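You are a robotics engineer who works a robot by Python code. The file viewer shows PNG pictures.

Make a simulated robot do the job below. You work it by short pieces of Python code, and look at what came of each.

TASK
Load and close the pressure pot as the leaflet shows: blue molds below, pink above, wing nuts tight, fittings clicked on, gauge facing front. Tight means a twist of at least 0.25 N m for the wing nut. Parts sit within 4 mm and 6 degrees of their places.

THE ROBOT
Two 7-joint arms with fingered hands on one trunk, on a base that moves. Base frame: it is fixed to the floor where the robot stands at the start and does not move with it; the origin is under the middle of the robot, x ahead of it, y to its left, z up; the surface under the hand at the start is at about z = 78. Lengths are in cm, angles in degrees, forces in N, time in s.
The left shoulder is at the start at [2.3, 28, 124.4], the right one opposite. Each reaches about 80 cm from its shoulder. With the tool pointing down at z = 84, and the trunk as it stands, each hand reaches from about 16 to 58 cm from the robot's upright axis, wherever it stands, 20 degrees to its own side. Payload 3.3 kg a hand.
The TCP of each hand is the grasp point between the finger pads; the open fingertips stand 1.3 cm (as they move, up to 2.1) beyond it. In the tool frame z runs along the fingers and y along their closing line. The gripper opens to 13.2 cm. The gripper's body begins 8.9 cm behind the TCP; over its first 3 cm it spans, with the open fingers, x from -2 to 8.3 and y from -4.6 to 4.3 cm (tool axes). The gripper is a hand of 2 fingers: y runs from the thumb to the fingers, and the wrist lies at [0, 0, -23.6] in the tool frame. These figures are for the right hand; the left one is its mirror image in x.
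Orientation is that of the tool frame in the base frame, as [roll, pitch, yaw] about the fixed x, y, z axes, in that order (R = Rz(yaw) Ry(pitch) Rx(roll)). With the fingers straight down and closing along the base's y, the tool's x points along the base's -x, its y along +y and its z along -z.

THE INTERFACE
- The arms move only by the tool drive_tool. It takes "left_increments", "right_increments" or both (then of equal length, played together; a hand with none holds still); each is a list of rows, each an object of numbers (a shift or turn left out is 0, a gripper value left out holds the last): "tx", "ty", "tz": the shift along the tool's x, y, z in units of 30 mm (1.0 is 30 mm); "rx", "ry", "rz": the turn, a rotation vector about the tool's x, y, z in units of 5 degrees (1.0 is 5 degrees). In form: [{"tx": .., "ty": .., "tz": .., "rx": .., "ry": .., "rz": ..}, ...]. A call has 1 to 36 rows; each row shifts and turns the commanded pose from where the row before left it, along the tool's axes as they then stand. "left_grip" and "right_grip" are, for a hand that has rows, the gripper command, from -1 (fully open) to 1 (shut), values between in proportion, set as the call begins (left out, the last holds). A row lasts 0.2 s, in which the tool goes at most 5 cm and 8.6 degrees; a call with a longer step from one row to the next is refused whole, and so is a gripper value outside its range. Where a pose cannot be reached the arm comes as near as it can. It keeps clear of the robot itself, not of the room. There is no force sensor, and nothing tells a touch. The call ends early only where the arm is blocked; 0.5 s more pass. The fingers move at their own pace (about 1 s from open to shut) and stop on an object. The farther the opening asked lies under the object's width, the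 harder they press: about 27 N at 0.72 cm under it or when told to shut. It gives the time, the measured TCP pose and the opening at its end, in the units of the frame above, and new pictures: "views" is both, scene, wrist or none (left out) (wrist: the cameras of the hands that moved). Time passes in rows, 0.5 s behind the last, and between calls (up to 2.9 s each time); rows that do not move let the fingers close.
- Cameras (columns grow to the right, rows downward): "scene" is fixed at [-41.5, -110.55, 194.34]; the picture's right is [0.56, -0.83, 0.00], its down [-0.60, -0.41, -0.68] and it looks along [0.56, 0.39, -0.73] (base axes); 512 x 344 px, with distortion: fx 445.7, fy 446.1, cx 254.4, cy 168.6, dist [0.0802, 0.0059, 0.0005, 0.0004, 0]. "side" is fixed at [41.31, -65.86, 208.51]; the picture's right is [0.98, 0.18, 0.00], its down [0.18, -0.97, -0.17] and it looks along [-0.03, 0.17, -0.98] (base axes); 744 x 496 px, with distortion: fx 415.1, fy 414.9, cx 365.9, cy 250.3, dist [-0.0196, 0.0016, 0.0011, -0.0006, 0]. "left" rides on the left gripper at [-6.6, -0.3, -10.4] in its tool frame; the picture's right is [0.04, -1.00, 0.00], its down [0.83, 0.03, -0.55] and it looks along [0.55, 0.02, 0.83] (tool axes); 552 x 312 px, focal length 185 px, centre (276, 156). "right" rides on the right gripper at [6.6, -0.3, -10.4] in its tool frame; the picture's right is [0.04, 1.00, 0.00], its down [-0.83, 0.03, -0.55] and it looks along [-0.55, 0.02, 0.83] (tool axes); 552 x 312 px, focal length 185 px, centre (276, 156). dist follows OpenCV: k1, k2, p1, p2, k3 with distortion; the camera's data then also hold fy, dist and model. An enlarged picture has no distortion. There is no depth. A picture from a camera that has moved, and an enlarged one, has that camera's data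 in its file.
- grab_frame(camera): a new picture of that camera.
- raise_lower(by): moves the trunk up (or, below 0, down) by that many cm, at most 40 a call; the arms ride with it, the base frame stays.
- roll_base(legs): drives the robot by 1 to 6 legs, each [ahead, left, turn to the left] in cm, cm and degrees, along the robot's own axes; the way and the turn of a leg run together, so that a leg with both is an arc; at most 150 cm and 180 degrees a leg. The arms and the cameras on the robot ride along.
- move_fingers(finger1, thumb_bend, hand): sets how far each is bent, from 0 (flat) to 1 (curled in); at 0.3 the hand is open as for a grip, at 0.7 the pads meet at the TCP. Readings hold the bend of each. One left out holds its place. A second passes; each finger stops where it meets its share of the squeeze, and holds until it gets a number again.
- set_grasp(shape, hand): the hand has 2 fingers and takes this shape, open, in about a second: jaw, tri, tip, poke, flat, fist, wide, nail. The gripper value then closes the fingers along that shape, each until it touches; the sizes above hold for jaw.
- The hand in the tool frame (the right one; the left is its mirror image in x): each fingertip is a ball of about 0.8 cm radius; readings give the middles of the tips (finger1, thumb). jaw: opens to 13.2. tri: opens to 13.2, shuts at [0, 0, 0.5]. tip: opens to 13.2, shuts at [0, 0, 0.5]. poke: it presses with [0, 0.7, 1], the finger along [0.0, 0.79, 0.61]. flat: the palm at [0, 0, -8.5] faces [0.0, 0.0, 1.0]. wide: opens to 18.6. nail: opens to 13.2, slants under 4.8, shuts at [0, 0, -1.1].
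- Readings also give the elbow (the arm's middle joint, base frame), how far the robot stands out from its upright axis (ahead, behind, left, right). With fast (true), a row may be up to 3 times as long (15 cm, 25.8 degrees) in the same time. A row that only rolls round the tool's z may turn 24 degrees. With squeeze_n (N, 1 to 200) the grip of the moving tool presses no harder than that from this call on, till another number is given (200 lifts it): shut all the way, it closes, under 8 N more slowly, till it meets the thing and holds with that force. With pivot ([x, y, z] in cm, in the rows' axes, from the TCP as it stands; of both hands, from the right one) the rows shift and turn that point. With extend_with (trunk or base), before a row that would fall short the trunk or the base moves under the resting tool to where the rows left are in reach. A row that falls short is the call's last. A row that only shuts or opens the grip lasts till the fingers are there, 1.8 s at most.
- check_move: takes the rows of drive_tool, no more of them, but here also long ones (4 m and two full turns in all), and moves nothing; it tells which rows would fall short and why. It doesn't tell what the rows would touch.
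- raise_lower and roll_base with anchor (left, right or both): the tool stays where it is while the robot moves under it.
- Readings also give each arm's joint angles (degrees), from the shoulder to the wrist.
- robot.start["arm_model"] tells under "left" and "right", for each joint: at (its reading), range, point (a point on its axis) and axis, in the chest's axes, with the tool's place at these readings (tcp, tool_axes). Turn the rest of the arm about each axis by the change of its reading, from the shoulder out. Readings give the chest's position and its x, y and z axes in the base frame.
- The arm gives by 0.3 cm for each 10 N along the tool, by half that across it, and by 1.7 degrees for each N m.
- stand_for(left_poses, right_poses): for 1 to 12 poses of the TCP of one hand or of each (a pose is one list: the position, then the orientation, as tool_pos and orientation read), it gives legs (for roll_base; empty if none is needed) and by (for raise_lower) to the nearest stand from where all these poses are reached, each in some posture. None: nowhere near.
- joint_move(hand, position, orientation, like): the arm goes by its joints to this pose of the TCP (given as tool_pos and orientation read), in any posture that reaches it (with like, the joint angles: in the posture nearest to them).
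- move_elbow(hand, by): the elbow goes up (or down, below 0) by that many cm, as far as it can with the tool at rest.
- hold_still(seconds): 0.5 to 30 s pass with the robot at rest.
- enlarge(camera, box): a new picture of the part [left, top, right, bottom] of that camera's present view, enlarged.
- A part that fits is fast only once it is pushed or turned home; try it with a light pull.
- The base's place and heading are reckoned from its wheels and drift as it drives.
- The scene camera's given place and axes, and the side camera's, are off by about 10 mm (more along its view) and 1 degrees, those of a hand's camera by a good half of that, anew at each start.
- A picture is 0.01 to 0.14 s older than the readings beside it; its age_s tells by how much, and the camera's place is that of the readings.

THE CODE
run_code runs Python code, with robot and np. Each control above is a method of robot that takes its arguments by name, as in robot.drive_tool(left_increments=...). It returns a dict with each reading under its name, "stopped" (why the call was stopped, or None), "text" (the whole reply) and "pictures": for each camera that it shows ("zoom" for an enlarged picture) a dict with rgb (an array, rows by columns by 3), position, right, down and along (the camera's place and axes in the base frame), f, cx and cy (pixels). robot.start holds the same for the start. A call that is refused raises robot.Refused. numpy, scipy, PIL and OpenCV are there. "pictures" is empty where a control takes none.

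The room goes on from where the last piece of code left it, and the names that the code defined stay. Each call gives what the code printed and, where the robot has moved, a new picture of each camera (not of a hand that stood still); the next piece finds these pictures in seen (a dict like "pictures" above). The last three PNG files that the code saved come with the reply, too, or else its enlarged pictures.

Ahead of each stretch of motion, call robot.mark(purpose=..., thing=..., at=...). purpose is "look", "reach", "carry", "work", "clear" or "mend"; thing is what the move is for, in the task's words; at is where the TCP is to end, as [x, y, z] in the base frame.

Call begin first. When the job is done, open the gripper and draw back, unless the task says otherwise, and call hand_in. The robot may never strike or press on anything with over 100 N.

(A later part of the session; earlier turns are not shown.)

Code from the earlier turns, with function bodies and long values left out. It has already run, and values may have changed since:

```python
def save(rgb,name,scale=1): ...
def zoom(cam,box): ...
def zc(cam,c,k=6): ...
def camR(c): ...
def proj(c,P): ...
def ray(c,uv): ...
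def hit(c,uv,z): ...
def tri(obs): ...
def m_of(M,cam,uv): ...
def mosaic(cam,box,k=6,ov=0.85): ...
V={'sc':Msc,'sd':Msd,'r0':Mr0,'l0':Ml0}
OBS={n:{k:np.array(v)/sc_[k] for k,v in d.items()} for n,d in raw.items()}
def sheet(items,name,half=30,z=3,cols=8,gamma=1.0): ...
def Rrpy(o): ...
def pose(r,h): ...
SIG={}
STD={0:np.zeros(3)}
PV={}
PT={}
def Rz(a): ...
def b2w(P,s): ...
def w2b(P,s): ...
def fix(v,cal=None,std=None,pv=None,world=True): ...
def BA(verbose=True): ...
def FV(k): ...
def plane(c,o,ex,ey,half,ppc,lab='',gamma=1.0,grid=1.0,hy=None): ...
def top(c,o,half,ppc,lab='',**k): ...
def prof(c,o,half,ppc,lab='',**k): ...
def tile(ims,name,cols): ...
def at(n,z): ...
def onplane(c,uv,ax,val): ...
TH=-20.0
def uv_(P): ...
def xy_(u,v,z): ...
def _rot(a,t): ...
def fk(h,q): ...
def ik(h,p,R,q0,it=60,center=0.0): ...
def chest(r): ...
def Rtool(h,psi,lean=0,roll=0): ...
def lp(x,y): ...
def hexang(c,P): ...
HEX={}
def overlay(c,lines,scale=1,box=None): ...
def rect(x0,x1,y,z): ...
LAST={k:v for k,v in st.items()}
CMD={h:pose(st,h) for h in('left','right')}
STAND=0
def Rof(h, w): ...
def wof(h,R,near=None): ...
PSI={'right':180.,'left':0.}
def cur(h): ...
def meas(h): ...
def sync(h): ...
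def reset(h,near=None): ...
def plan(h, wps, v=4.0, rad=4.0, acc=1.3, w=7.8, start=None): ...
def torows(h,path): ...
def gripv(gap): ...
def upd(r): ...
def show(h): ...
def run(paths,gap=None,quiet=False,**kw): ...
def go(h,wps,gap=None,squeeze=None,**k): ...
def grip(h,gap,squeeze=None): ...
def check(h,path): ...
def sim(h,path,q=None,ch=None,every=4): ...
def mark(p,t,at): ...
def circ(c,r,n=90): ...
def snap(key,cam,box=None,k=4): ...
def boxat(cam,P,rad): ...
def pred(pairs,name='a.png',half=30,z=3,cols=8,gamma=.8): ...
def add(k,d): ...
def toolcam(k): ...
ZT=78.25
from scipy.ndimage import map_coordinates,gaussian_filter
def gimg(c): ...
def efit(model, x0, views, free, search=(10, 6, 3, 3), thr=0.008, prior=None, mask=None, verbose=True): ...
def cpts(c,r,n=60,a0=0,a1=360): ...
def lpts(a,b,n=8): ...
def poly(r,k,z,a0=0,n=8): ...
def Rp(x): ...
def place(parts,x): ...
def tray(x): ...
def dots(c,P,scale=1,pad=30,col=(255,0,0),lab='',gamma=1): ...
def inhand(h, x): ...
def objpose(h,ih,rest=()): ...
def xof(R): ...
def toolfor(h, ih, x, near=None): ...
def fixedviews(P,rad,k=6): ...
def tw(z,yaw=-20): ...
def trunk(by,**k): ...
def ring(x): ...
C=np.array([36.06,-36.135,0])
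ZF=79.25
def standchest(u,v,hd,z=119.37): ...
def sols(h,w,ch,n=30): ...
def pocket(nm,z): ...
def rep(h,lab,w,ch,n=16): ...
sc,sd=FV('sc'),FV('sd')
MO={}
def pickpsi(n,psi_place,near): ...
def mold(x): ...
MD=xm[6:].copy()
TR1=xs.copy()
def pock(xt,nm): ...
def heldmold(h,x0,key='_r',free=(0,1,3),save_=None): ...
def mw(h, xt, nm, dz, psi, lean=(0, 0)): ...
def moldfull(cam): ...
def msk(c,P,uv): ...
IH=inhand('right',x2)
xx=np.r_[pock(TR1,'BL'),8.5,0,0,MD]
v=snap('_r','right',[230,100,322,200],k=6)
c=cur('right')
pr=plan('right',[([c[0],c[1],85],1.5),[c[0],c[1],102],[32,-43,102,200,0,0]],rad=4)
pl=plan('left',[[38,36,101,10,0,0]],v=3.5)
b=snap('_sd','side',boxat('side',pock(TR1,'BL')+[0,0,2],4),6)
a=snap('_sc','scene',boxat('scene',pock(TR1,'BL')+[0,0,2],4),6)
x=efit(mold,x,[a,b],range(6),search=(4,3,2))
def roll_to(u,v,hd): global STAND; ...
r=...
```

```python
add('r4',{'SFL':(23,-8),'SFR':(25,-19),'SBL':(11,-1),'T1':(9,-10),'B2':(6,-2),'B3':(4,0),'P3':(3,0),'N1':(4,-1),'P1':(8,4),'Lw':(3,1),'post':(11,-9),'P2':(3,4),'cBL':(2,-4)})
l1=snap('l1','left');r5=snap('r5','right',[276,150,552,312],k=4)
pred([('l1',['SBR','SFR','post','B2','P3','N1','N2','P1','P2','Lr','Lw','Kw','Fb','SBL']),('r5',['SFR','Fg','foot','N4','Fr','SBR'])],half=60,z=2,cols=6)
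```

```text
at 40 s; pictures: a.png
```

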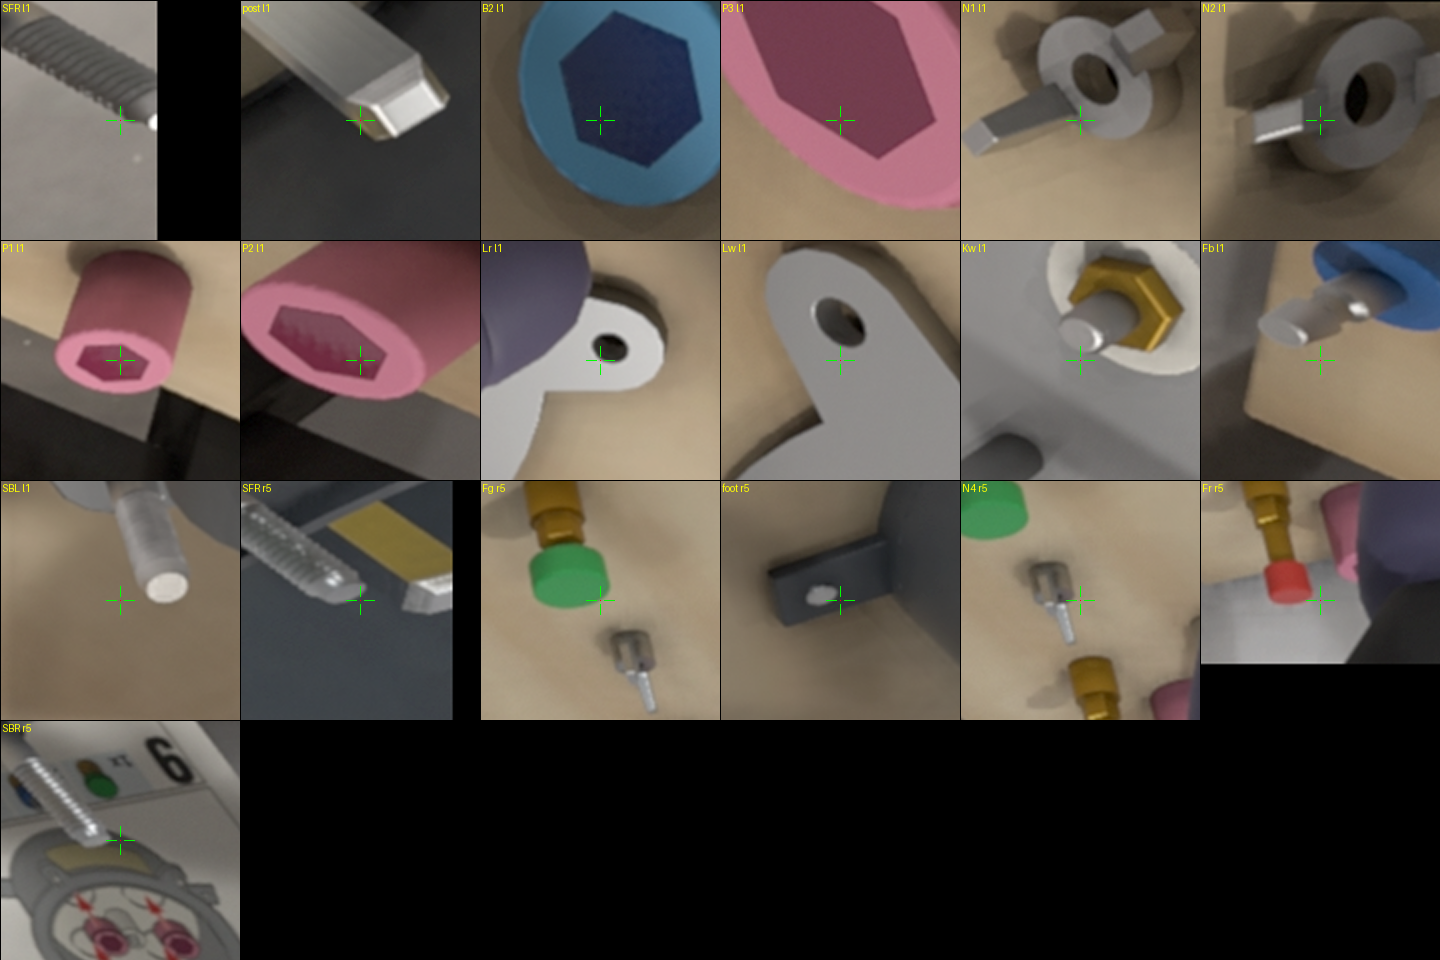

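```python
add('l1',{'post':(54,-12),'B2':(31,-31),'N1':(15,-42),'N2':(50,-27),'P1':(-8,2),'P2':(-32,-17),'Lr':(10,-12),'Lw':(-1,-38),'Kw':(2,-27),'Fb':(-38,-30),'SBL':(47,-13)})
add('r5',{'SFR':(-12,-6),'Fg':(-31,-13),'foot':(-19,-5),'N4':(-28,-5),'Fr':(-31,-5),'SBR':(-25,1)})
for n in('Fg','Fr','N4','SFR','SBR'): SIG[n,'r5']=2
s=BA()
for n in('post','B1','B2','B3','T1'):print(n,PT[n].round(2))
```

```text
l0 3 rms 0.83 []
l1 11 rms 0.24 []
r0 17 rms 0.53 []
r1 4 rms 0.69 []
r2 9 rms 0.25 []
r4 13 rms 0.40 []
r5 6 rms 0.88 []
sc 28 rms 0.31 []
sc1 6 rms 0.39 []
sd 33 rms 0.29 []
sd1 5 rms 0.29 []
known l0 [-0.7 -0.8]
known sd [-0.2 -1.7]
known l0 [ 1.5 -3.6]
known sc [1. 1.]
known r0 [ 0.2 -3.3]
known sc [-0.2 -1.6]
known sd [ 2.2 -5.3]
known r0 [ 4.4 -0.8]
scene [ 0.218 -0.176  0.214 -0.201  0.565  0.373  0.001] [0.22 0.16 0.4  0.06 0.08 0.07]
side [-0.248  0.498 -0.921  0.145  0.004 -0.482  0.   ] [0.25 0.19 0.34 0.08 0.12 0.08]
left [ 0.479 -0.18   0.782 -0.193  0.156  0.005  0.   ] [0.1  0.1  0.13 0.14 0.13 0.15]
right [ 0.095 -0.408 -0.348  0.263  0.217 -0.21   0.002] [0.07 0.07 0.11 0.08 0.08 0.08]
stand 1 [0.57 0.43 1.  ]
post [ 36.01 -36.21  90.38]
B1 [72.56  9.69 81.3 ]
B2 [ 61.22 -34.15  81.3 ]
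B3 [ 75.38 -40.56  81.3 ]
T1 [ 40.73 -66.68  83.25]
at 40 s; pictures: none, as the robot has not moved
```

```python
def refresh():
    global C,ZT,ZF,sc,sd
    sc,sd=FV('sc'),FV('sd')
    x=efit(ring,np.r_[PT['post'][:2],PT['post'][2]+1.68,0,0,0,9.98],[FV('sd1'),sc],[0,1,2],search=(4,3,2),verbose=False);C=x[:3].copy()
    for n in MO:
        MO[n]=efit(mold,np.r_[PT[n][:2],PT[n][2]-3.03,HEX[n],0,0,MD],[sd,FV('sc1') if n=='P2' else sc],[0,1,2,3],search=(4,3,2),verbose=False)
    ZT=np.mean([m[2] for m in MO.values()]);ZF=C[2]-12.72
    print('C',C.round(2),'ZT %.2f ZF %.2f'%(ZT,ZF))
refresh()
def looktray(x0):
    b=snap('_sd','side',boxat('side',x0[:3]+[0,0,1],10),6)
    x=efit(tray,x0,[b],[0,1,3],search=(5,3,2));print('tray',x[:4].round(2));return x,b
TR1[2]=ZF;TR1,b=looktray(TR1)
def wb(P,psi,lean=(0,0)): return np.r_[w2b(P,STAND),psi-STD[STAND][2],lean]
psi=pickpsi('B3',-65,-65);print(psi);M=MO['B3']
pa=plan('left',[wb([M[0],M[1],92],psi),wb([M[0],M[1],83.6],psi)],rad=5)
pb=plan('left',[wb([M[0],M[1],ZT+2.5],psi)],start=pa[-1])
pc=plan('left',[wb([M[0],M[1],92],psi),wb([55,-35,100.5],psi),wb(np.r_[pock(TR1,'FL')[:2],100.5],-65),wb(pock(TR1,'FL')+[0,0,2.5],-65)],start=pb[-1])
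r=check('left',np.vstack([pa,pb,pc]));q=sim('left',np.vstack([pa,pb,pc]))
```

```text
C [ 36.01 -36.19  92.01] ZT 78.29 ZF 79.29
efit n [439] med 0.26 inl 0.87
tray [ 36.04 -36.2   79.29 -19.8 ]
-66.41838355209566
check 34 every row is in reach
left fingertips at the last pose, as now bent (base frame): [[36.4, -29.9, 81.7], [29.8, -32.9, 81.8]]
0 [ 57.8 -35.4 100.6 -65.4   0.1   0.4] [ 143.   42. -132.  101.  -78.   34. -121.] 0.0 elbow [ 62. -14. 132.]
4 [ 69.2 -39.5  94.9 -66.7   0.    0.1] [ 128.   37. -145.   68.  -71.   37. -148.] 0.01 elbow [ 62. -19. 128.]
8 [ 74.8 -41.6  84.5 -67.4   0.    0. ] [  98.   28. -142.   25.  -70.   46. -169.] 0.0 elbow [ 59. -26. 116.]
12 [ 74.8 -41.6  80.8 -67.4   0.    0. ] [  93.   28. -141.   23.  -65.   45. -167.] 0.01 elbow [ 59. -26. 113.]
16 [ 74.1 -41.4  91.  -67.4   0.    0. ] [ 109.   29. -146.   33.  -76.   47. -170.] 0.01 elbow [ 59. -25. 121.]
17 [ 71.3 -40.6  93.5 -67.4   0.    0. ] [ 114.   25. -147.   35.  -76.   58. -170.] 6.47 elbow [ 58. -26. 123.]
18 [ 67.8 -39.6  94.9 -67.4   0.    0. ] [ 119.   22. -147.   41.  -76.   66. -170.] 11.71 elbow [ 56. -26. 125.]
20 [ 60.8 -37.5  97.9 -67.4   0.    0. ] [ 132.   43. -126.   90.  -83.   28. -132.] 0.0 elbow [ 63. -17. 128.]
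24 [ 45.9 -33.9 100.5 -66.8   0.    0. ] [ 135.   36. -111.  118.  -79.   33.  -93.] 0.0 elbow [ 60. -18. 132.]
28 [ 33.2 -31.3  96.3 -66.    0.    0. ] [ 128.   18. -101.  127.  -69.   27.  -59.] 0.0 elbow [ 53. -25. 131.]
32 [ 33.2 -31.3  83.  -66.    0.    0. ] [ 108.   12. -114.  125.  -65.    2.  -61.] 0.0 elbow [ 51. -30. 122.]
33 [ 33.2 -31.3  82.1 -66.    0.    0. ] [ 107.   12. -115.  125.  -64.    0.  -61.] 0.01 elbow [ 51. -30. 121.]
at 40 s; pictures: scene, side, 329_zoom.png
```

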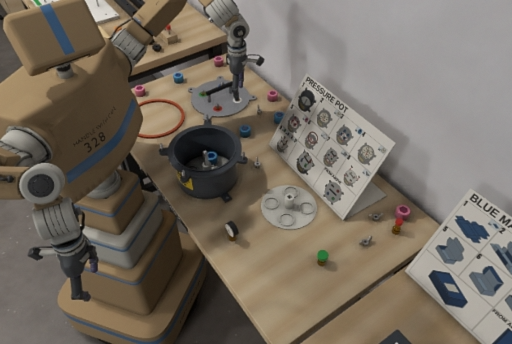

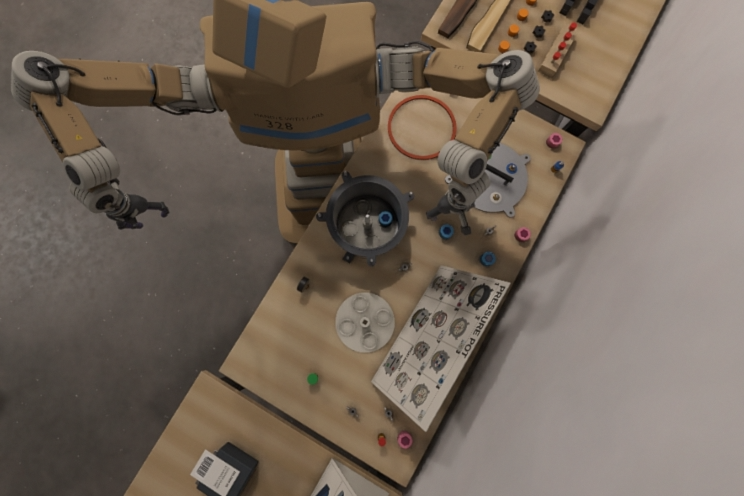

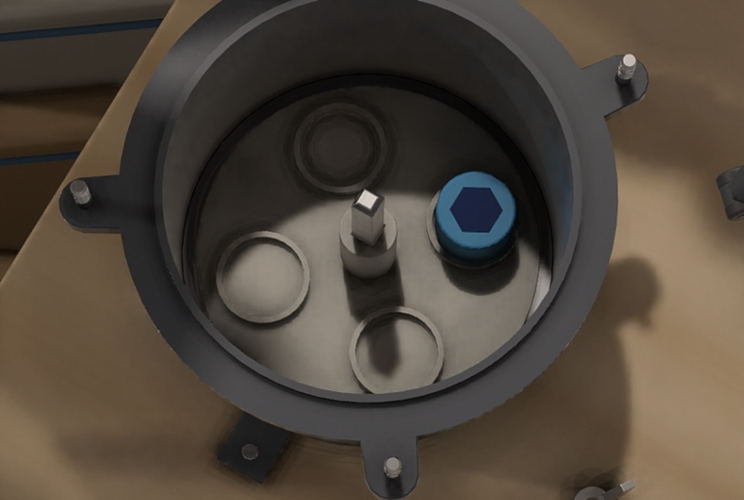

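```python
n='B2';psi=pickpsi(n,-65,-65);M=MO[n];print(psi)
mark('reach','blue mold',w2b([M[0],M[1],ZT+2.5],STAND))
go('left',[wb([M[0],M[1],93],psi),(wb([M[0],M[1],ZT+5.0],psi),2.5)],rad=4)
l2=snap('l2','left')
x=efit(moldfull(l2),M,[l2],[0,1,2,3],search=(16,8,4,3));print(x.round(2),M.round(2))
pred([('l2',['B2','N1','N2','P3','Lr','Lw','Kw','Kr','Kg','SBL','SBR','P1','P2','B1','Fb','Lg'])],half=60,z=2,cols=6)
```

```text
-72.594848853745
left t 43.0 meas [ 60.67 -35.02  83.49 -73.5   -0.1   -0.03] err [-0.05 -0.1   0.2   0.09 -0.1  -0.03] gap 5.58 q [113.9, 51.9, -127.2, 101.2, -68.0, 9.0, -131.6] elb [66.01, -15.97, 121.08]
efit n [152] med 0.43 inl 0.82
[ 61.17 -34.14  78.43   1.72   0.     0.     2.08   1.39   2.92] [ 61.2  -34.13  78.29   2.41   0.     0.     2.08   1.39   2.92]
at 43 s; pictures: scene, left, side, a.png
```

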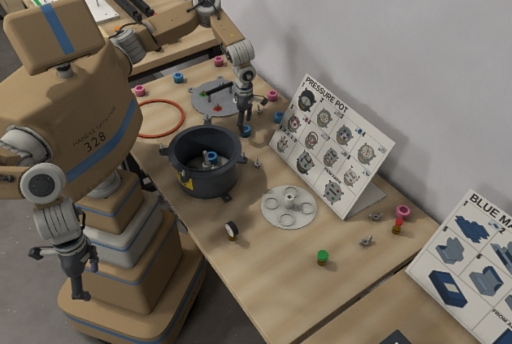

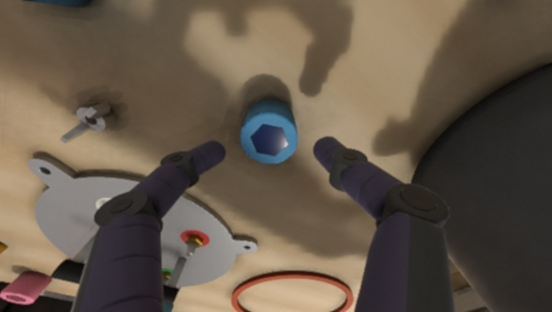

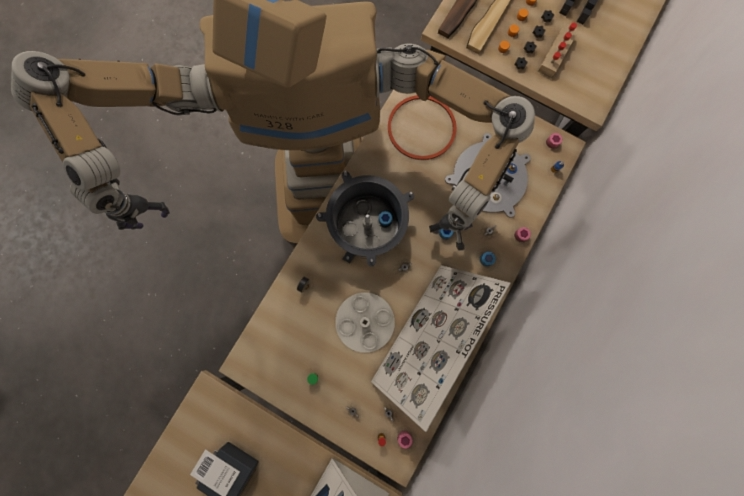

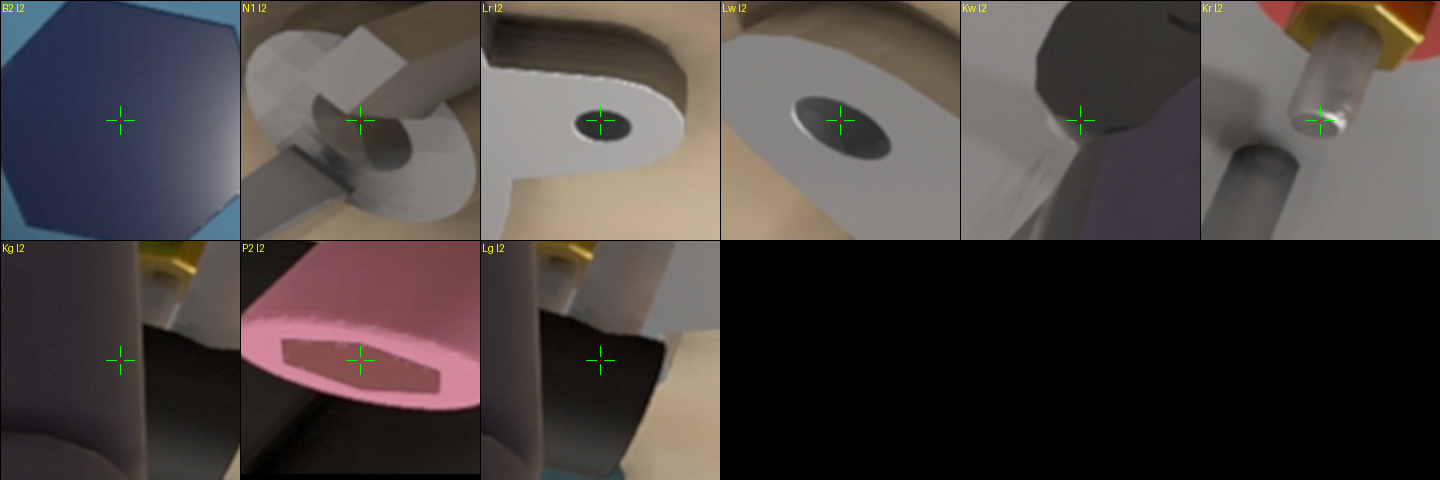

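```python
add('l2',{'N1':(2,11),'Lr':(3,6),'Lw':(2,8),'P2':(1,7)});OBS['B2']['l2']=proj(l2,x[:3]+[0,0,3.03])
def mw(h,xt,nm,dz,psi,lean=(0,0)):
    P=w2b(pock(xt,nm)+[0,0,dz],STAND);w=np.r_[psi-STD[STAND][2],lean];R=Rof(h,w);return np.r_[P-R@IH[0],w]
def fitheld(h,x0,zs=0.05,k=6):
    v=snap('_r',h,[225,95,327,205],k=k)
    x=efit(moldfull(v),np.r_[x0[:6],MD],[v],[0,1,3],search=(24,12,6),verbose=False)
    x=efit(moldfull(v),x,[v],range(6),search=(8,4,3),prior={2:zs,4:.5,5:.5});return x,v
def gripmold(h,x,psi,lean=(0,0),depth=0.42):
    global IH
    sync(h);R=Rof(h,np.r_[psi-STD[STAND][2],lean])
    w=wb(x[:3]+[0,0,3.03-depth-0.5],psi,lean);w[:3]-=R[:,2]*0.5
    go(h,[w],v=1.2);grip(h,0,squeeze=14)
    xx,v=fitheld(h,x,0.01);IH=inhand(h,xx);print('held',xx[:6].round(2),IH[0].round(2));sync(h)
def overpocket(h,xt,nm):
    global IH,TRH
    x,v=fitheld(h,objpose(h,IH),0.03);IH=inhand(h,x)
    v3=snap('_r3',h,[122,0,430,130],k=3)
    TRH=efit(tray,xt,[v3],[0,1,2,3],search=(10,5,3),prior={3:0.1})
    print('mold',x[:6].round(2),'IH',IH[0].round(2),'\npocket',pock(xt,nm).round(2),'by hand cam',pock(TRH,nm).round(2),TRH[:4].round(2))
    tile([dots(v,moldfull(v)(x)[0],600,pad=80),dots(v3,tray(TRH)[0],800)],'a.png',2)
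gripmold('left',x,psi)
c=cur('left');w=mw('left',TR1,'FL',1.6,-65)
pa=plan('left',[([c[0],c[1],100.5],3.5),np.r_[w[:2],100.5,w[3:]],(w,2.5)],rad=4)
r=check('left',np.vstack([pa,mw('left',TR1,'FL',0,-65)]))
if 'every row' in r['text']:
    mark('carry','blue mold',mw('left',TR1,'FL',0,-65));run({'left':pa});overpocket('left',TR1,'FL')
```

```text
left t 44.0 meas [ 60.86 -34.86  80.97 -73.5   -0.07  -0.12] err [ 0.17  0.07 -0.07  0.09 -0.07 -0.12] gap 5.58 q [109.8, 51.4, -127.7, 99.7, -64.9, 6.8, -132.2] elb [65.96, -16.95, 119.74]
left t 45.5 meas [ 60.85 -34.86  80.99 -73.5   -0.1   -0.03] err [ 0.16  0.07 -0.05  0.09 -0.1  -0.03] gap 3.79 q [109.9, 51.5, -127.7, 99.8, -64.8, 6.7, -132.1] elb [65.82, -16.94, 119.93]
 tips [[-0.05, 2.63, 0.53], [0.04, -2.65, 0.4]] bend [0.59, 0.58]
efit n [151] med 0.42 inl 0.79
held [ 61.16 -34.27  78.49   1.99  -0.29   0.18] [-0.14 -0.22  2.5 ]
check 22 every row is in reach
left fingertips at the last pose, as now bent (base frame): [[35.6, -30.1, 81.5], [30.8, -32.2, 81.6]]
left t 50.5 meas [ 32.99 -31.21  83.59 -66.4    0.22  -0.01] err [-0.31 -0.15 -0.1  -0.4   0.22 -0.01] gap 3.7 q [113.2, 11.4, -118.4, 127.8, -58.6, 2.3, -59.2] elb [50.54, -29.17, 124.57]
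efit n [86] med 1.06 inl 0.44
efit n [183] med 0.44 inl 0.74
mold [ 33.47 -30.96  81.21  -8.22  -1.08   0.46] IH [-0.08  0.03  2.38] 
pocket [ 33.57 -30.97  79.59] by hand cam [ 33.57 -31.    79.88] [ 36.01 -36.25  79.58 -20.04]
at 51 s; pictures: scene, left, side, a.png
```

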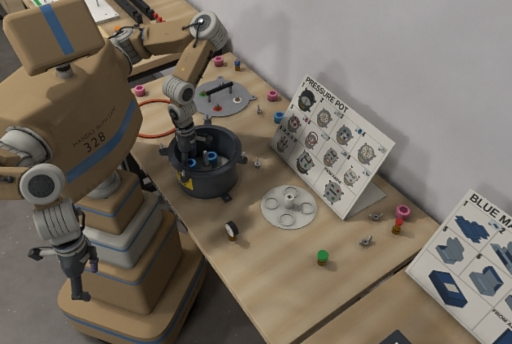

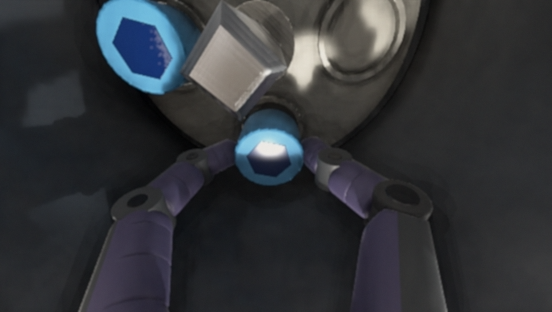

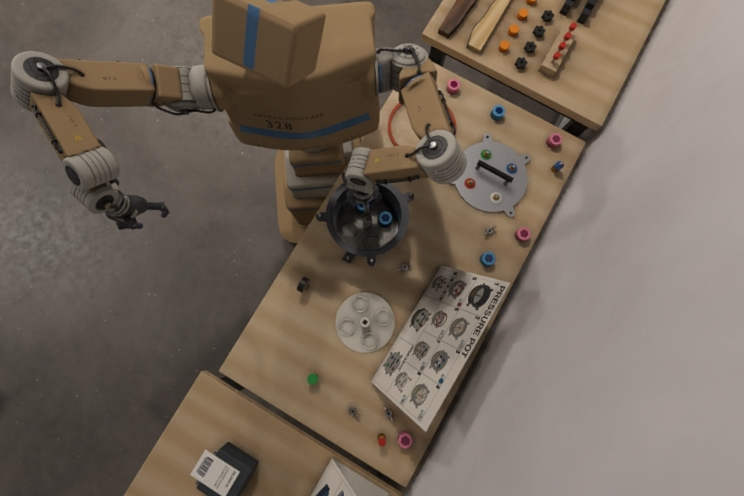

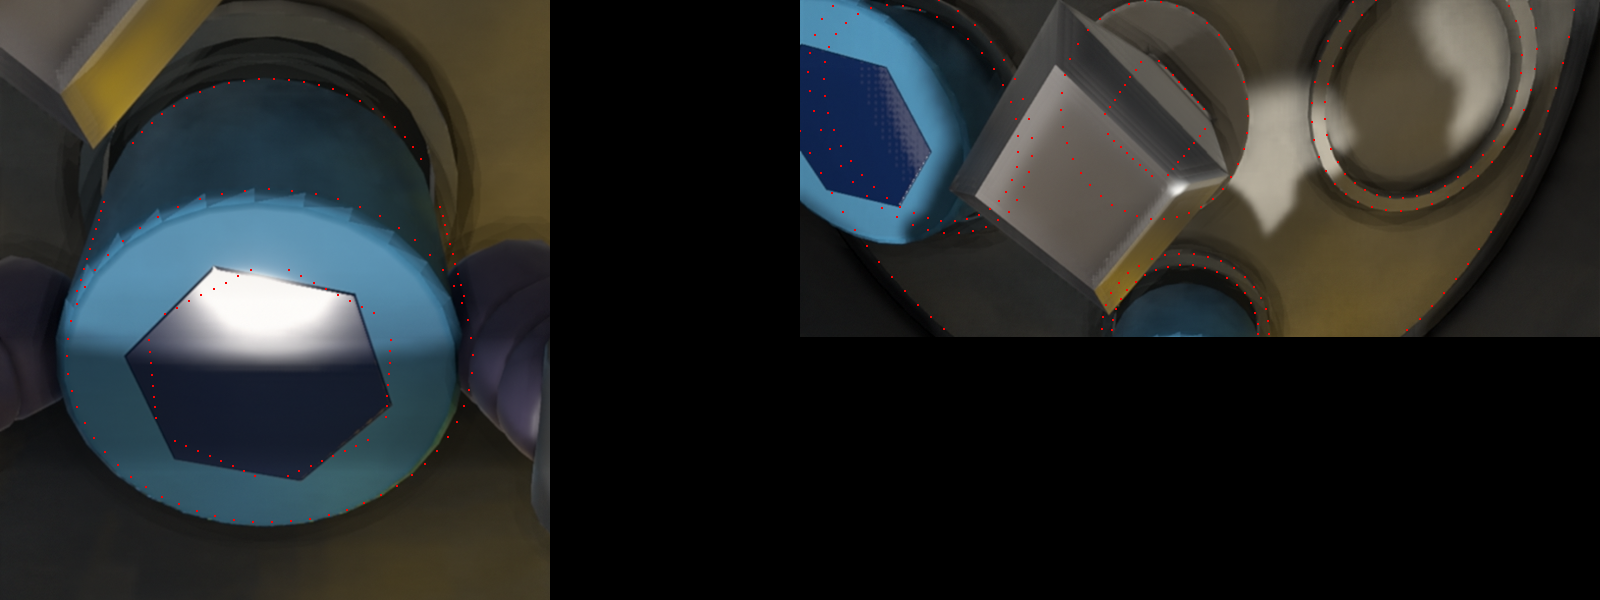

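```python
def escore(model,x,c,thr=0.02):
    P,T=model(x);uv=proj(c,P);t=proj(c,P+0.01*T)-uv;t/=np.linalg.norm(t,axis=1,keepdims=True)+1e-12;n=np.c_[-t[:,1],t[:,0]];G=0
    for g in gimg(c):
        a=map_coordinates(g,(uv+1.5*n).T[::-1],order=1,mode='nearest');b=map_coordinates(g,(uv-1.5*n).T[::-1],order=1,mode='nearest');G=G+(a-b)**2
    return np.sqrt(np.minimum(np.sqrt(G/3),0.3)).mean()
def coarse(model,x0,views,rx=0.5,ry=0.5,step=0.04,yaws=(0,),zs=(0,)):
    best=(-1,None)
    for dz in zs:
      for dy in yaws:
        for i in np.arange(-rx,rx+1e-6,step):
            for j in np.arange(-ry,ry+1e-6,step):
                x=np.array(x0,float);x[0]+=i;x[1]+=j;x[2]+=dz;x[3]+=dy;s=sum(escore(model,x,c) for c in views)
                if s>best[0]: best=(s,x)
    return best[1]
def fitheld(h,x0,zs=0.05,k=6,v=None):
    v=v or snap('_r',h,[225,95,327,205],k=k)
    x=coarse(mold,np.r_[x0[:6],MD],[v],step=0.05)
    x=efit(moldfull(v),x,[v],range(6),search=(6,4,3),prior={2:zs,4:.5,5:.5});return x,v
V['l3']=V['_r3'];l3=FV('l3')
def postm(x): return place(poly(0.8/2**.5,4,0,45)+poly(1.2/2**.5,4,-x[6],45),x)
sq=np.array([(1057,65),(1178,188),(1097,283),(977,193)])-[800,0]
H_,W_=l3['rgb'].shape[:2];sq=sq*W_/800
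def inter(q):
    a=np.cross(np.r_[q[0],1],np.r_[q[2],1]);b=np.cross(np.r_[q[1],1],np.r_[q[3],1]);p=np.cross(a,b);return p[:2]/p[2]
OBS['post']['l3']=inter(sq);SIG['post','l3']=5
print('post size',[np.linalg.norm(hit(l3,sq[i],PT['post'][2])-hit(l3,sq[i-1],PT['post'][2])).round(2) for i in range(4)],hit(l3,inter(sq),PT['post'][2]).round(2),PT['post'].round(2))
v=fix(V['_r']);x,v=fitheld('left',np.r_[33.35,-31.0,81.2,9.3,0,0],v=v);print(x.round(2))
b=snap('_sd','side',boxat('side',pock(TR1,'FL')+[0,0,2],3),6);a=snap('_sc','scene',boxat('scene',pock(TR1,'FL')+[0,0,4],3),6)
tile([dots(v,moldfull(v)(x)[0],480,pad=80),dots(b,mold(x)[0],480,gamma=.6),dots(a,mold(x)[0],480,gamma=.6)],'a.png',3)
```

```text
post size [np.float64(0.83), np.float64(0.84), np.float64(0.77), np.float64(0.83)] [ 35.99 -36.21  90.38] [ 36.01 -36.21  90.38]
efit n [150] med 0.71 inl 0.73
[ 33.53 -30.96  81.28   9.32  -0.34   0.82   2.08   1.39   2.92]
at 51 s; pictures: a.png
```

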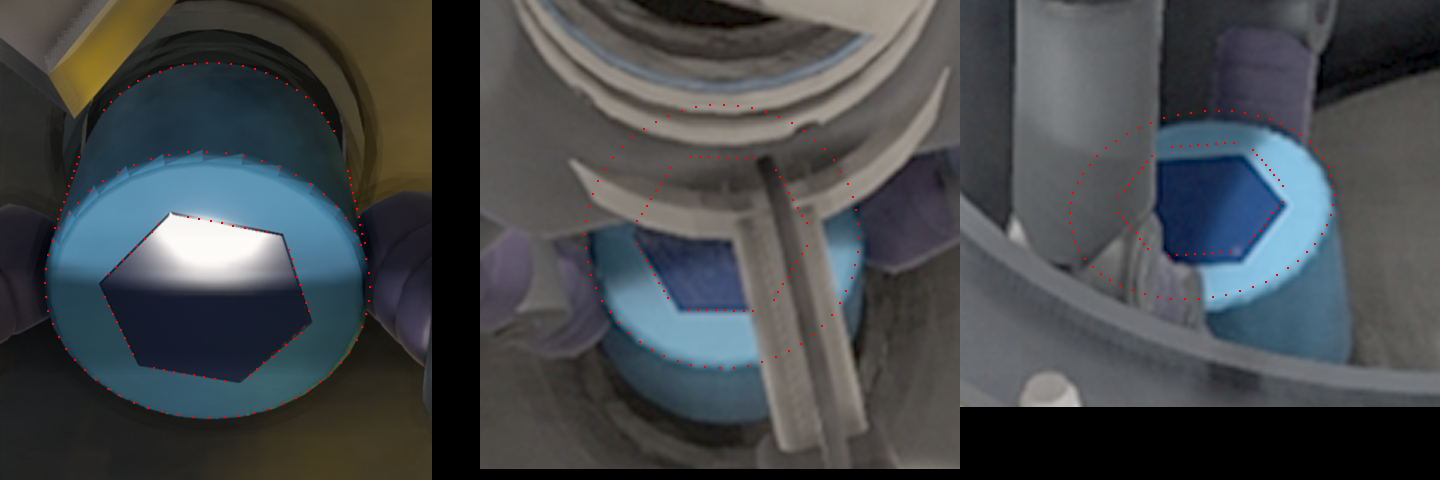

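```python
IH=inhand('left',x)
xf=efit(mold,x-np.r_[0,0,.25,np.zeros(6)],[a,b],[0,1,2],search=(4,3,2));print('fixed cams',xf[:3].round(2))
V['l3b']=V['_r'];V['sc3']=V['_sc'];V['sd3']=V['_sd']
OBS['H1']={'l3b':proj(v,x[:3]+Rp(x)[:,2]*3.03),'sc3':proj(a,xf[:3]+Rp(xf)[:,2]*3.03),'sd3':proj(b,xf[:3]+Rp(xf)[:,2]*3.03)};SIG['H1','l3b']=2
for nm in('FR',):
    P=pock(TRH,nm)+[0,0,.4];OBS['K'+nm]={'l3':proj(l3,P),'sd1':proj(FV('sd1'),pock(TR1,nm)+[0,0,.4]),'sc':proj(sc,pock(TR1,nm)+[0,0,.4])}
def setdown(h,xt,nm,psi,lean=(0,0),press=0.06):
    sync(h);w=mw(h,xt,nm,0.62,psi,lean)
    go(h,[w],v=0.6)
    e=(objpose(h,IH)[:2]-pock(xt,nm)[:2]);print('xy err',e.round(2))
    c=cur(h);m=meas(h);d=np.r_[-0.6*e if np.hypot(*e)>0.07 else [0,0],0,0,0,0]
    d[2]=(pock(xt,nm)[2]-press)-objpose(h,IH)[2]
    go(h,[c+d],v=0.4);print('now',objpose(h,IH)[:3].round(2),'pocket',pock(xt,nm).round(2))
def seatview(xt,nm,yaw=10):
    P=pock(xt,nm);b=snap('_sd','side',boxat('side',P+[0,0,2],3),6);a=snap('_sc','scene',boxat('scene',P+[0,0,3],3),6);xx=np.r_[P,yaw,0,0,MD]
    tile([dots(c,np.vstack([mold(xx)[0],cpts(P+[0,0,.4],2.49)[0]]),600,gamma=.6) for c in(b,a)],'a.png',2)
setdown('left',TRH,'FL',-65);seatview(TR1,'FL')
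```

```text
efit n [101, 99] med 0.37 inl 0.79
fixed cams [ 33.53 -30.86  80.97]
left t 51.3 meas [ 33.18 -31.33  82.97 -65.8   -0.03   0.31] err [ 0.16 -0.08  0.16  0.2  -0.03  0.31] gap 3.7 q [112.1, 10.8, -119.0, 127.4, -58.7, 0.8, -58.7] elb [50.43, -29.78, 123.85]
xy err [ 0.16 -0.09]
left t 52.2 meas [ 33.12 -31.18  82.32 -65.8   -0.03   0.31] err [ 0.2   0.01  0.35  0.2  -0.03  0.31] gap 3.68 q [111.0, 10.4, -119.6, 126.9, -58.6, -0.3, -58.9] elb [50.21, -29.82, 123.55]
now [ 33.67 -30.94  80.01] pocket [ 33.57 -31.    79.88]
at 52 s; pictures: scene, left, side, a.png
```

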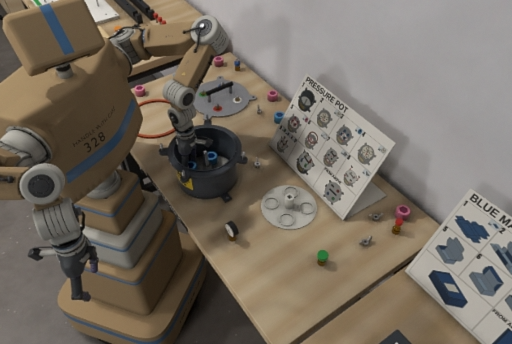

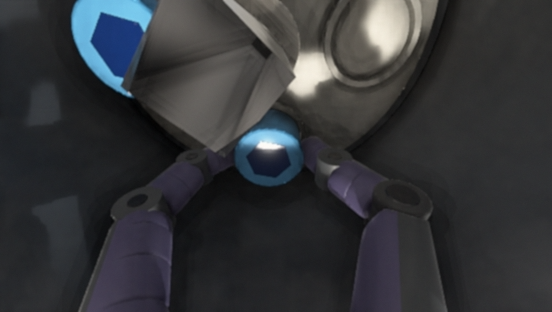

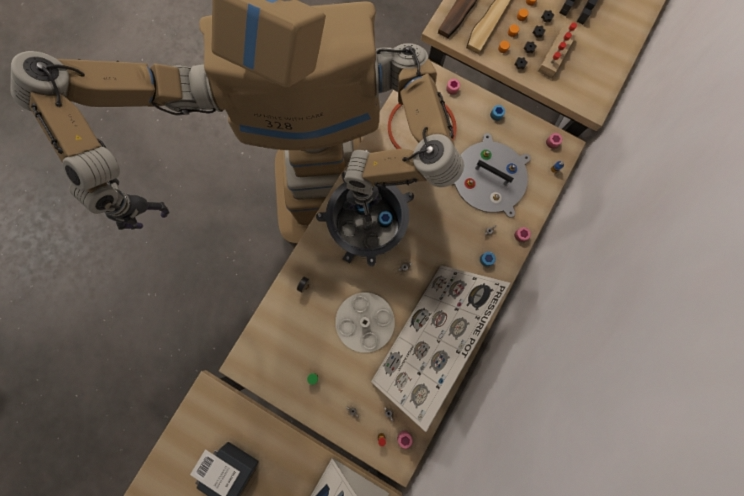

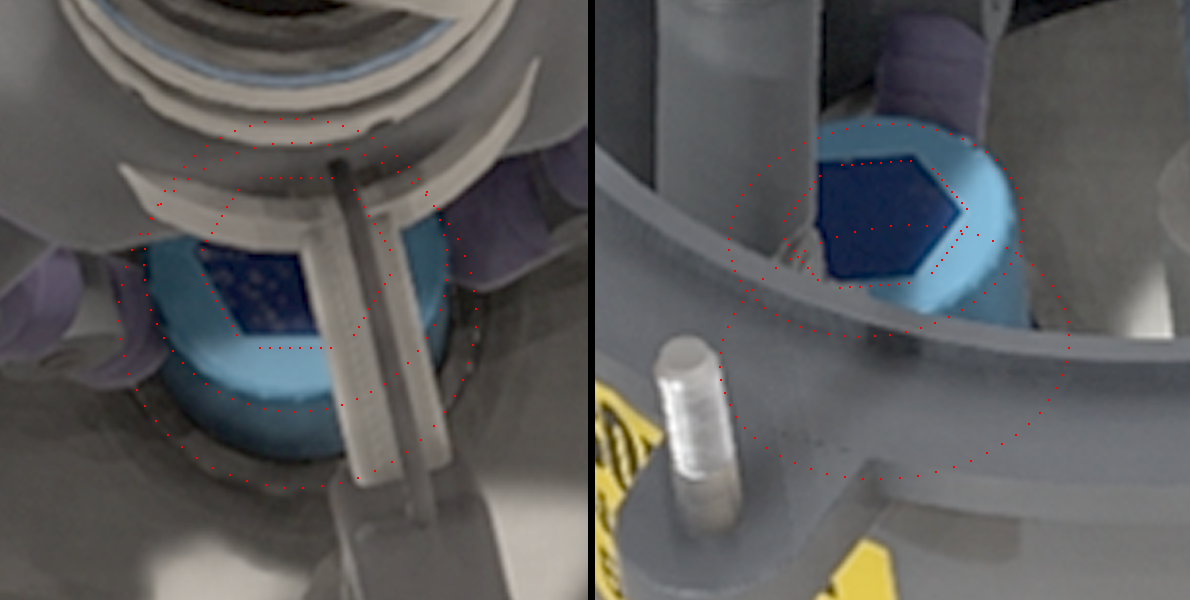

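```python
a,b=fix(V['_sc']),fix(V['_sd'])
xf=efit(mold,np.r_[pock(TR1,'FL')+[-.05,.17,0],9.5,0,0,MD],[a,b],[0,1,2],search=(4,3,2));print('fixed cams',xf[:3].round(2),pock(TR1,'FL').round(2))
x,v=fitheld('left',objpose('left',IH),0.02);print(x[:6].round(2),objpose('left',IH).round(2))
tile([dots(v,np.vstack([moldfull(v)(x)[0],cpts(pock(TRH,'FL')+[0,0,.4],2.18)[0]]),700,pad=60,gamma=.6)],'a.png',1)
```

```text
efit n [96, 101] med 0.5 inl 0.75
fixed cams [ 33.52 -30.82  79.69] [ 33.57 -30.97  79.59]
efit n [124] med 0.86 inl 0.53
[ 33.59 -31.03  79.95  10.39  -0.19   2.02] [ 33.67 -30.94  80.01   9.92  -0.61   1.13]
at 52 s; pictures: a.png
```

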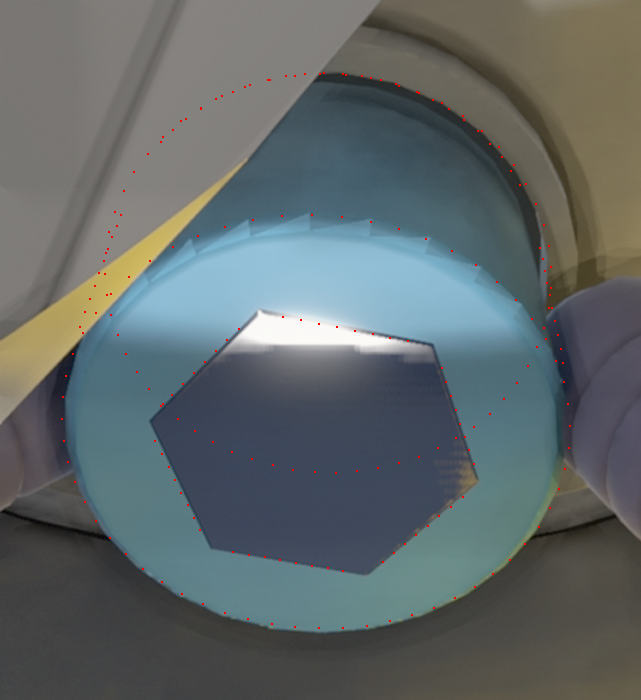

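```python
def release(h,gap=5.3,up=0.15):
    c=cur(h);run({h:np.array([c+[0,0,up/2,0,0,0],c+[0,0,up,0,0,0],c+[0,0,up,0,0,0]])},{h:gap},quiet=True)
def tomold(h,n,psi,lean=(0,0),zclear=99,via=()):
    M=MO[n];c=cur(h);R=Rof(h,np.r_[psi-STD[STAND][2],lean])
    w=wb([M[0],M[1],ZT+5.0],psi,lean);w[:2]-=R[:2,2]*0.5
    hi=w.copy();hi[2]=91
    d=w[:2]-c[:2];L_=np.linalg.norm(d);mid=c+(w-c)*min(0.75,max(0.4,22/L_));mid[2]=zclear
    return plan(h,[([c[0],c[1],c[2]+3],1.5),[c[0],c[1],zclear]]+list(via)+[mid,hi,(w,2.5)],rad=4)
def lookmold(h,n):
    v=snap('_r',h,[215,70,337,190],k=5);x=coarse(mold,MO[n],[v],step=0.06,rx=.6,ry=.6)
    x=efit(moldfull(v),x,[v],[0,1,2,3],search=(6,4,3));print('seen',x[:4].round(2),'known',MO[n][:4].round(2));return x,v
def lookseat(xt,nm,yaw=10):
    P=pock(xt,nm);b=snap('_sd','side',boxat('side',P+[0,0,2],3),6);a=snap('_sc','scene',boxat('scene',P+[0,0,3],3),6)
    x=efit(mold,np.r_[P,yaw,0,0,MD],[b],[0,1,3],search=(6,3,2));print('seat',nm,(x[:2]-P[:2]).round(2),'hex',round(x[3]-TH,1))
    return [dots(c,np.vstack([mold(x)[0],cpts(P+[0,0,.4],2.49)[0]]),480,gamma=.6) for c in(b,a)]
n='B3';psi=pickpsi(n,25,25);print(psi)
pa=tomold('left',n,psi)
pb=plan('left',[wb([MO[n][0],MO[n][1],ZT+2.5],psi)],start=pa[-1])
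r=check('left',np.vstack([pa,pb]))
if 'every row' in r['text']:
    mark('clear','blue mold',np.r_[cur('left')[:2],99]);release('left')
    mark('reach','blue mold',pb[-1]);run({'left':tomold('left',n,psi)})
    x,v=lookmold('left',n);tile(lookseat(TR1,'FL')+[dots(v,moldfull(v)(x)[0],480,pad=60)],'a.png',3)
```

```text
23.581616447904338
check 24 every row is in reach
left fingertips at the last pose, as now bent (base frame): [[74.1, -39.2, 80.3], [76.1, -44.0, 80.4]]
left t 58.2 meas [ 75.09 -41.54  83.18  22.7    0.28   0.12] err [ 0.31  0.05 -0.11  0.11  0.28  0.12] gap 5.4 q [100.7, 32.1, -143.8, 34.3, -63.4, 43.9, -72.6] elb [60.76, -24.82, 116.86]
efit n [152] med 0.26 inl 0.81
seen [ 75.58 -40.29  78.53   8.58] known [ 75.37 -40.55  78.3    8.58]
efit n [108] med 0.45 inl 0.94
seat FL [-0.03  0.16] hex 30.0
at 58 s; pictures: scene, left, side, a.png
```

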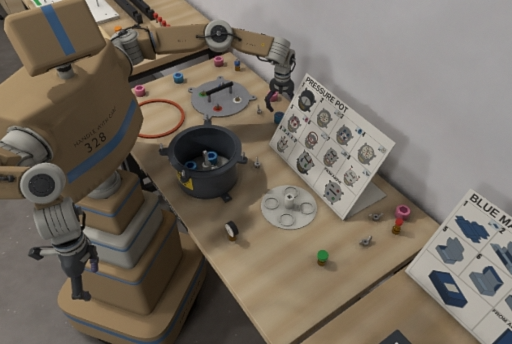

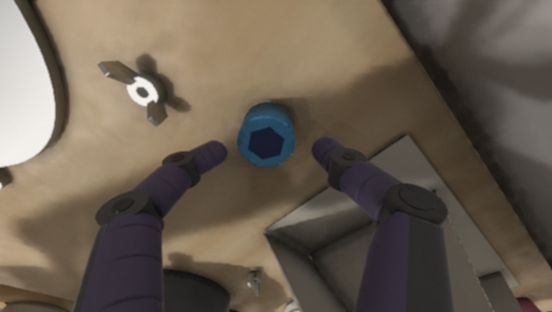

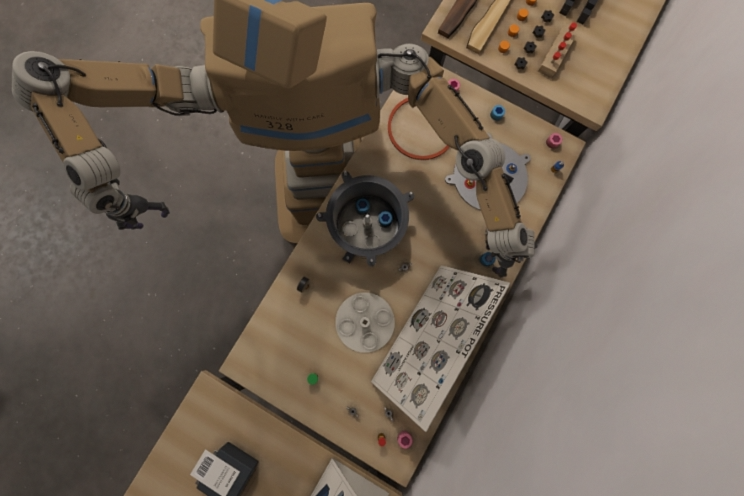

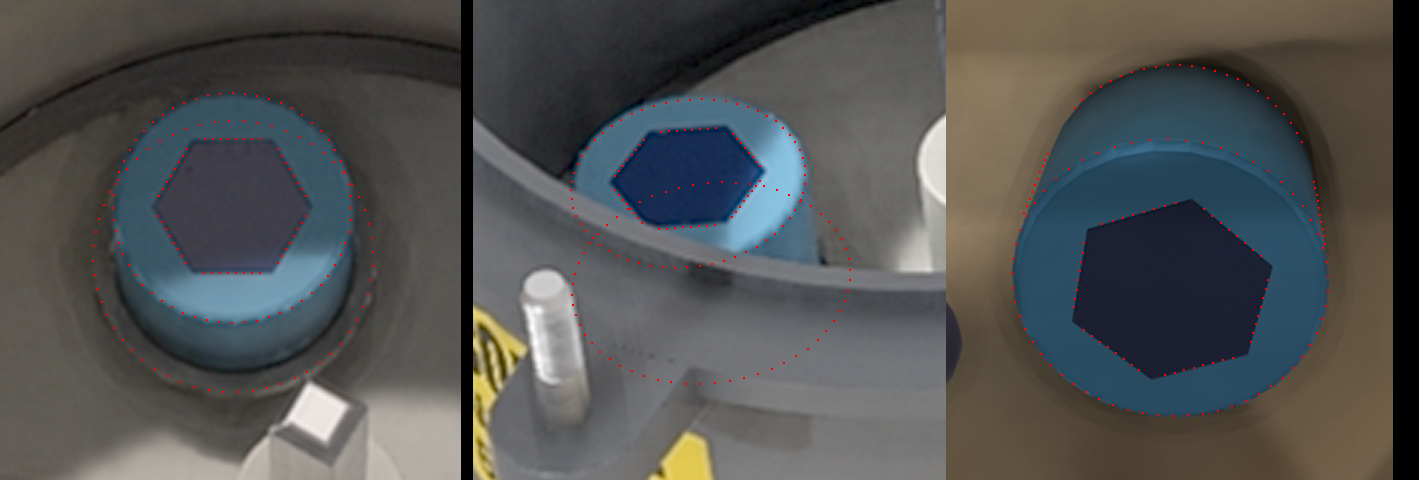

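```python
l4=snap('l4','left',[0,20,460,312],k=4)
OBS['B3']['l4']=proj(l4,x[:3]+[0,0,3.03])
pred([('l4',['N1','N2','Lr','cBL','T1','Fg','SBR','foot'])],half=80,z=2,cols=4)
```

```text
at 58 s; pictures: a.png
```

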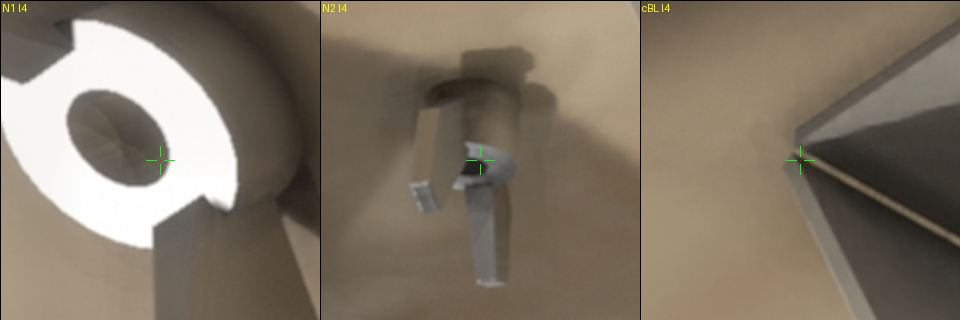

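```python
add('l4',{'N1':(-42,-22),'N2':(-6,7),'cBL':(-17,6)});SIG['cBL','l4']=3;SIG['N2','l4']=2
s=BA();print({k:PV[k].round(2).tolist() for k in PV})
refresh()
v=fix(V['_r']);x=efit(moldfull(v),coarse(mold,MO['B3'],[v],step=.06),[v],[0,1,2,3],search=(6,4,3));print(x[:4].round(2),MO['B3'][:4].round(2))
```

```text
l0 3 rms 0.85 []
l1 11 rms 0.34 []
l2 5 rms 0.08 []
l3 2 rms 0.30 []
l3b 1 rms 0.35 []
l4 4 rms 1.34 []
r0 17 rms 0.53 []
r1 4 rms 0.71 []
r2 9 rms 0.28 []
r4 13 rms 0.41 []
r5 6 rms 0.94 []
sc 29 rms 0.31 []
sc1 6 rms 0.38 []
sc3 1 rms 0.21 []
sd 33 rms 0.29 []
sd1 6 rms 0.30 []
sd3 1 rms 0.11 []
known l0 [-3.7 -5. ]
known sd [ 0.5 -0.8]
known l0 [ 8.  -7.3]
known sc [1.8 1. ]
known r0 [-1.8 -2.4]
known sc [ 0.5 -1.4]
known sd [ 2.2 -4.7]
known r0 [ 3.3 -0.5]
scene [ 0.312 -0.222  0.18  -0.184  0.618  0.388  0.002] [0.21 0.15 0.4  0.05 0.08 0.07]
side [-0.136  0.532 -0.886  0.113  0.067 -0.447 -0.   ] [0.23 0.17 0.33 0.08 0.1  0.08]
left [ 0.408 -0.092  0.957 -0.24   0.05   0.087 -0.001] [0.05 0.07 0.1  0.09 0.09 0.09]
right [ 0.111 -0.414 -0.358  0.238  0.181 -0.167  0.002] [0.07 0.07 0.1  0.07 0.07 0.08]
stand 1 [0.56 0.3  0.91]
{'r0': [0.02, -0.02, -0.0, -0.03, -0.0, -0.11], 'l0': [0.01, -0.0, -0.01, 0.0, -0.06, 0.05], 'r1': [-0.01, -0.02, -0.01, -0.0, -0.04, 0.0], 'r2': [0.02, -0.01, -0.04, 0.03, -0.01, 0.01], 'r4': [-0.04, 0.05, 0.04, -0.02, 0.05, 0.04], 'l1': [-0.0, 0.05, -0.01, 0.08, 0.04, -0.04], 'r5': [0.0, 0.0, 0.01, 0.04, 0.01, 0.04], 'l2': [-0.01, -0.0, -0.01, 0.02, 0.03, 0.01], 'l3': [-0.01, -0.01, 0.01, -0.01, 0.02, 0.02], 'l3b': [0.01, -0.02, 0.0, -0.02, -0.01, -0.0], 'l4': [0.0, -0.01, 0.04, -0.05, -0.01, -0.03]}
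C [ 35.97 -36.16  92.02] ZT 78.29 ZF 79.30
efit n [152] med 0.27 inl 0.83
[ 75.41 -40.48  78.45   8.64] [ 75.32 -40.5   78.29   8.51]
at 58 s; pictures: none, as the robot has not moved
```

```python
TR1[2]=ZF;TR1,b=looktray(TR1)
def carry(h,xt,nm,psi,lean=(0,0),via=(),zc=100.5,thing='blue mold',lift=None):
    c=cur(h);w=mw(h,xt,nm,1.6,psi,lean)
    pts=[([c[0],c[1],lift or zc],3.5)]+list(via)+[np.r_[w[:2],zc,w[3:]],(w,2.5)]
    pa=plan(h,pts,rad=4)
    r=check(h,np.vstack([pa,mw(h,xt,nm,0,psi,lean)]))
    if 'every row' in r['text']:
        mark('carry',thing,mw(h,xt,nm,0,psi,lean));run({h:pa});overpocket(h,xt,nm)
x[2]-=0.08
gripmold('left',x,psi)
carry('left',TR1,'FR',25,via=[wb([56,-34,100.5],24.5)],lift=91)
```

```text
efit n [426] med 0.49 inl 0.82
tray [ 35.99 -36.17  79.3  -19.72]
left t 59.9 meas [ 74.74 -41.3   80.97  22.6   -0.65   0.27] err [-0.09  0.04 -0.01 -0.07 -0.65  0.27] gap 5.4 q [96.5, 33.6, -135.1, 34.3, -65.3, 36.0, -74.5] elb [60.77, -24.17, 115.33]
left t 61.2 meas [ 74.77 -41.26  80.96  22.8   -0.52   0.21] err [-0.06  0.08 -0.02  0.13 -0.52  0.21] gap 3.8 q [96.5, 33.6, -135.1, 34.3, -65.3, 36.1, -74.5] elb [60.77, -24.17, 115.33]
 tips [[-0.05, 2.52, 0.49], [0.02, -2.78, 0.35]] bend [0.6, 0.58]
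efit n [149] med 0.29 inl 0.85
held [ 75.46 -40.42  78.3    7.81  -0.04  -0.36] [-0.08 -0.04  2.66]
check 24 every row is in reach
left fingertips at the last pose, as now bent (base frame): [[29.0, -36.5, 82.0], [31.2, -41.3, 82.0]]
left t 66.9 meas [ 30.05 -38.85  84.17  24.     0.12  -0.27] err [-0.07 -0.06  0.31 -0.09  0.12 -0.27] gap 3.71 q [111.3, 3.7, -116.5, 105.3, -60.8, 12.1, 19.3] elb [46.85, -30.89, 123.79]
efit n [146] med 0.5 inl 0.75
efit n [205] med 0.34 inl 0.82
mold [ 30.56 -38.64  81.37   8.48   0.44  -0.35] IH [-0.    0.06  2.8 ] 
pocket [ 30.75 -38.65  79.6 ] by hand cam [ 30.72 -38.71  79.63] [ 35.96 -36.26  79.33 -19.98]
at 67 s; pictures: scene, left, side, a.png
```

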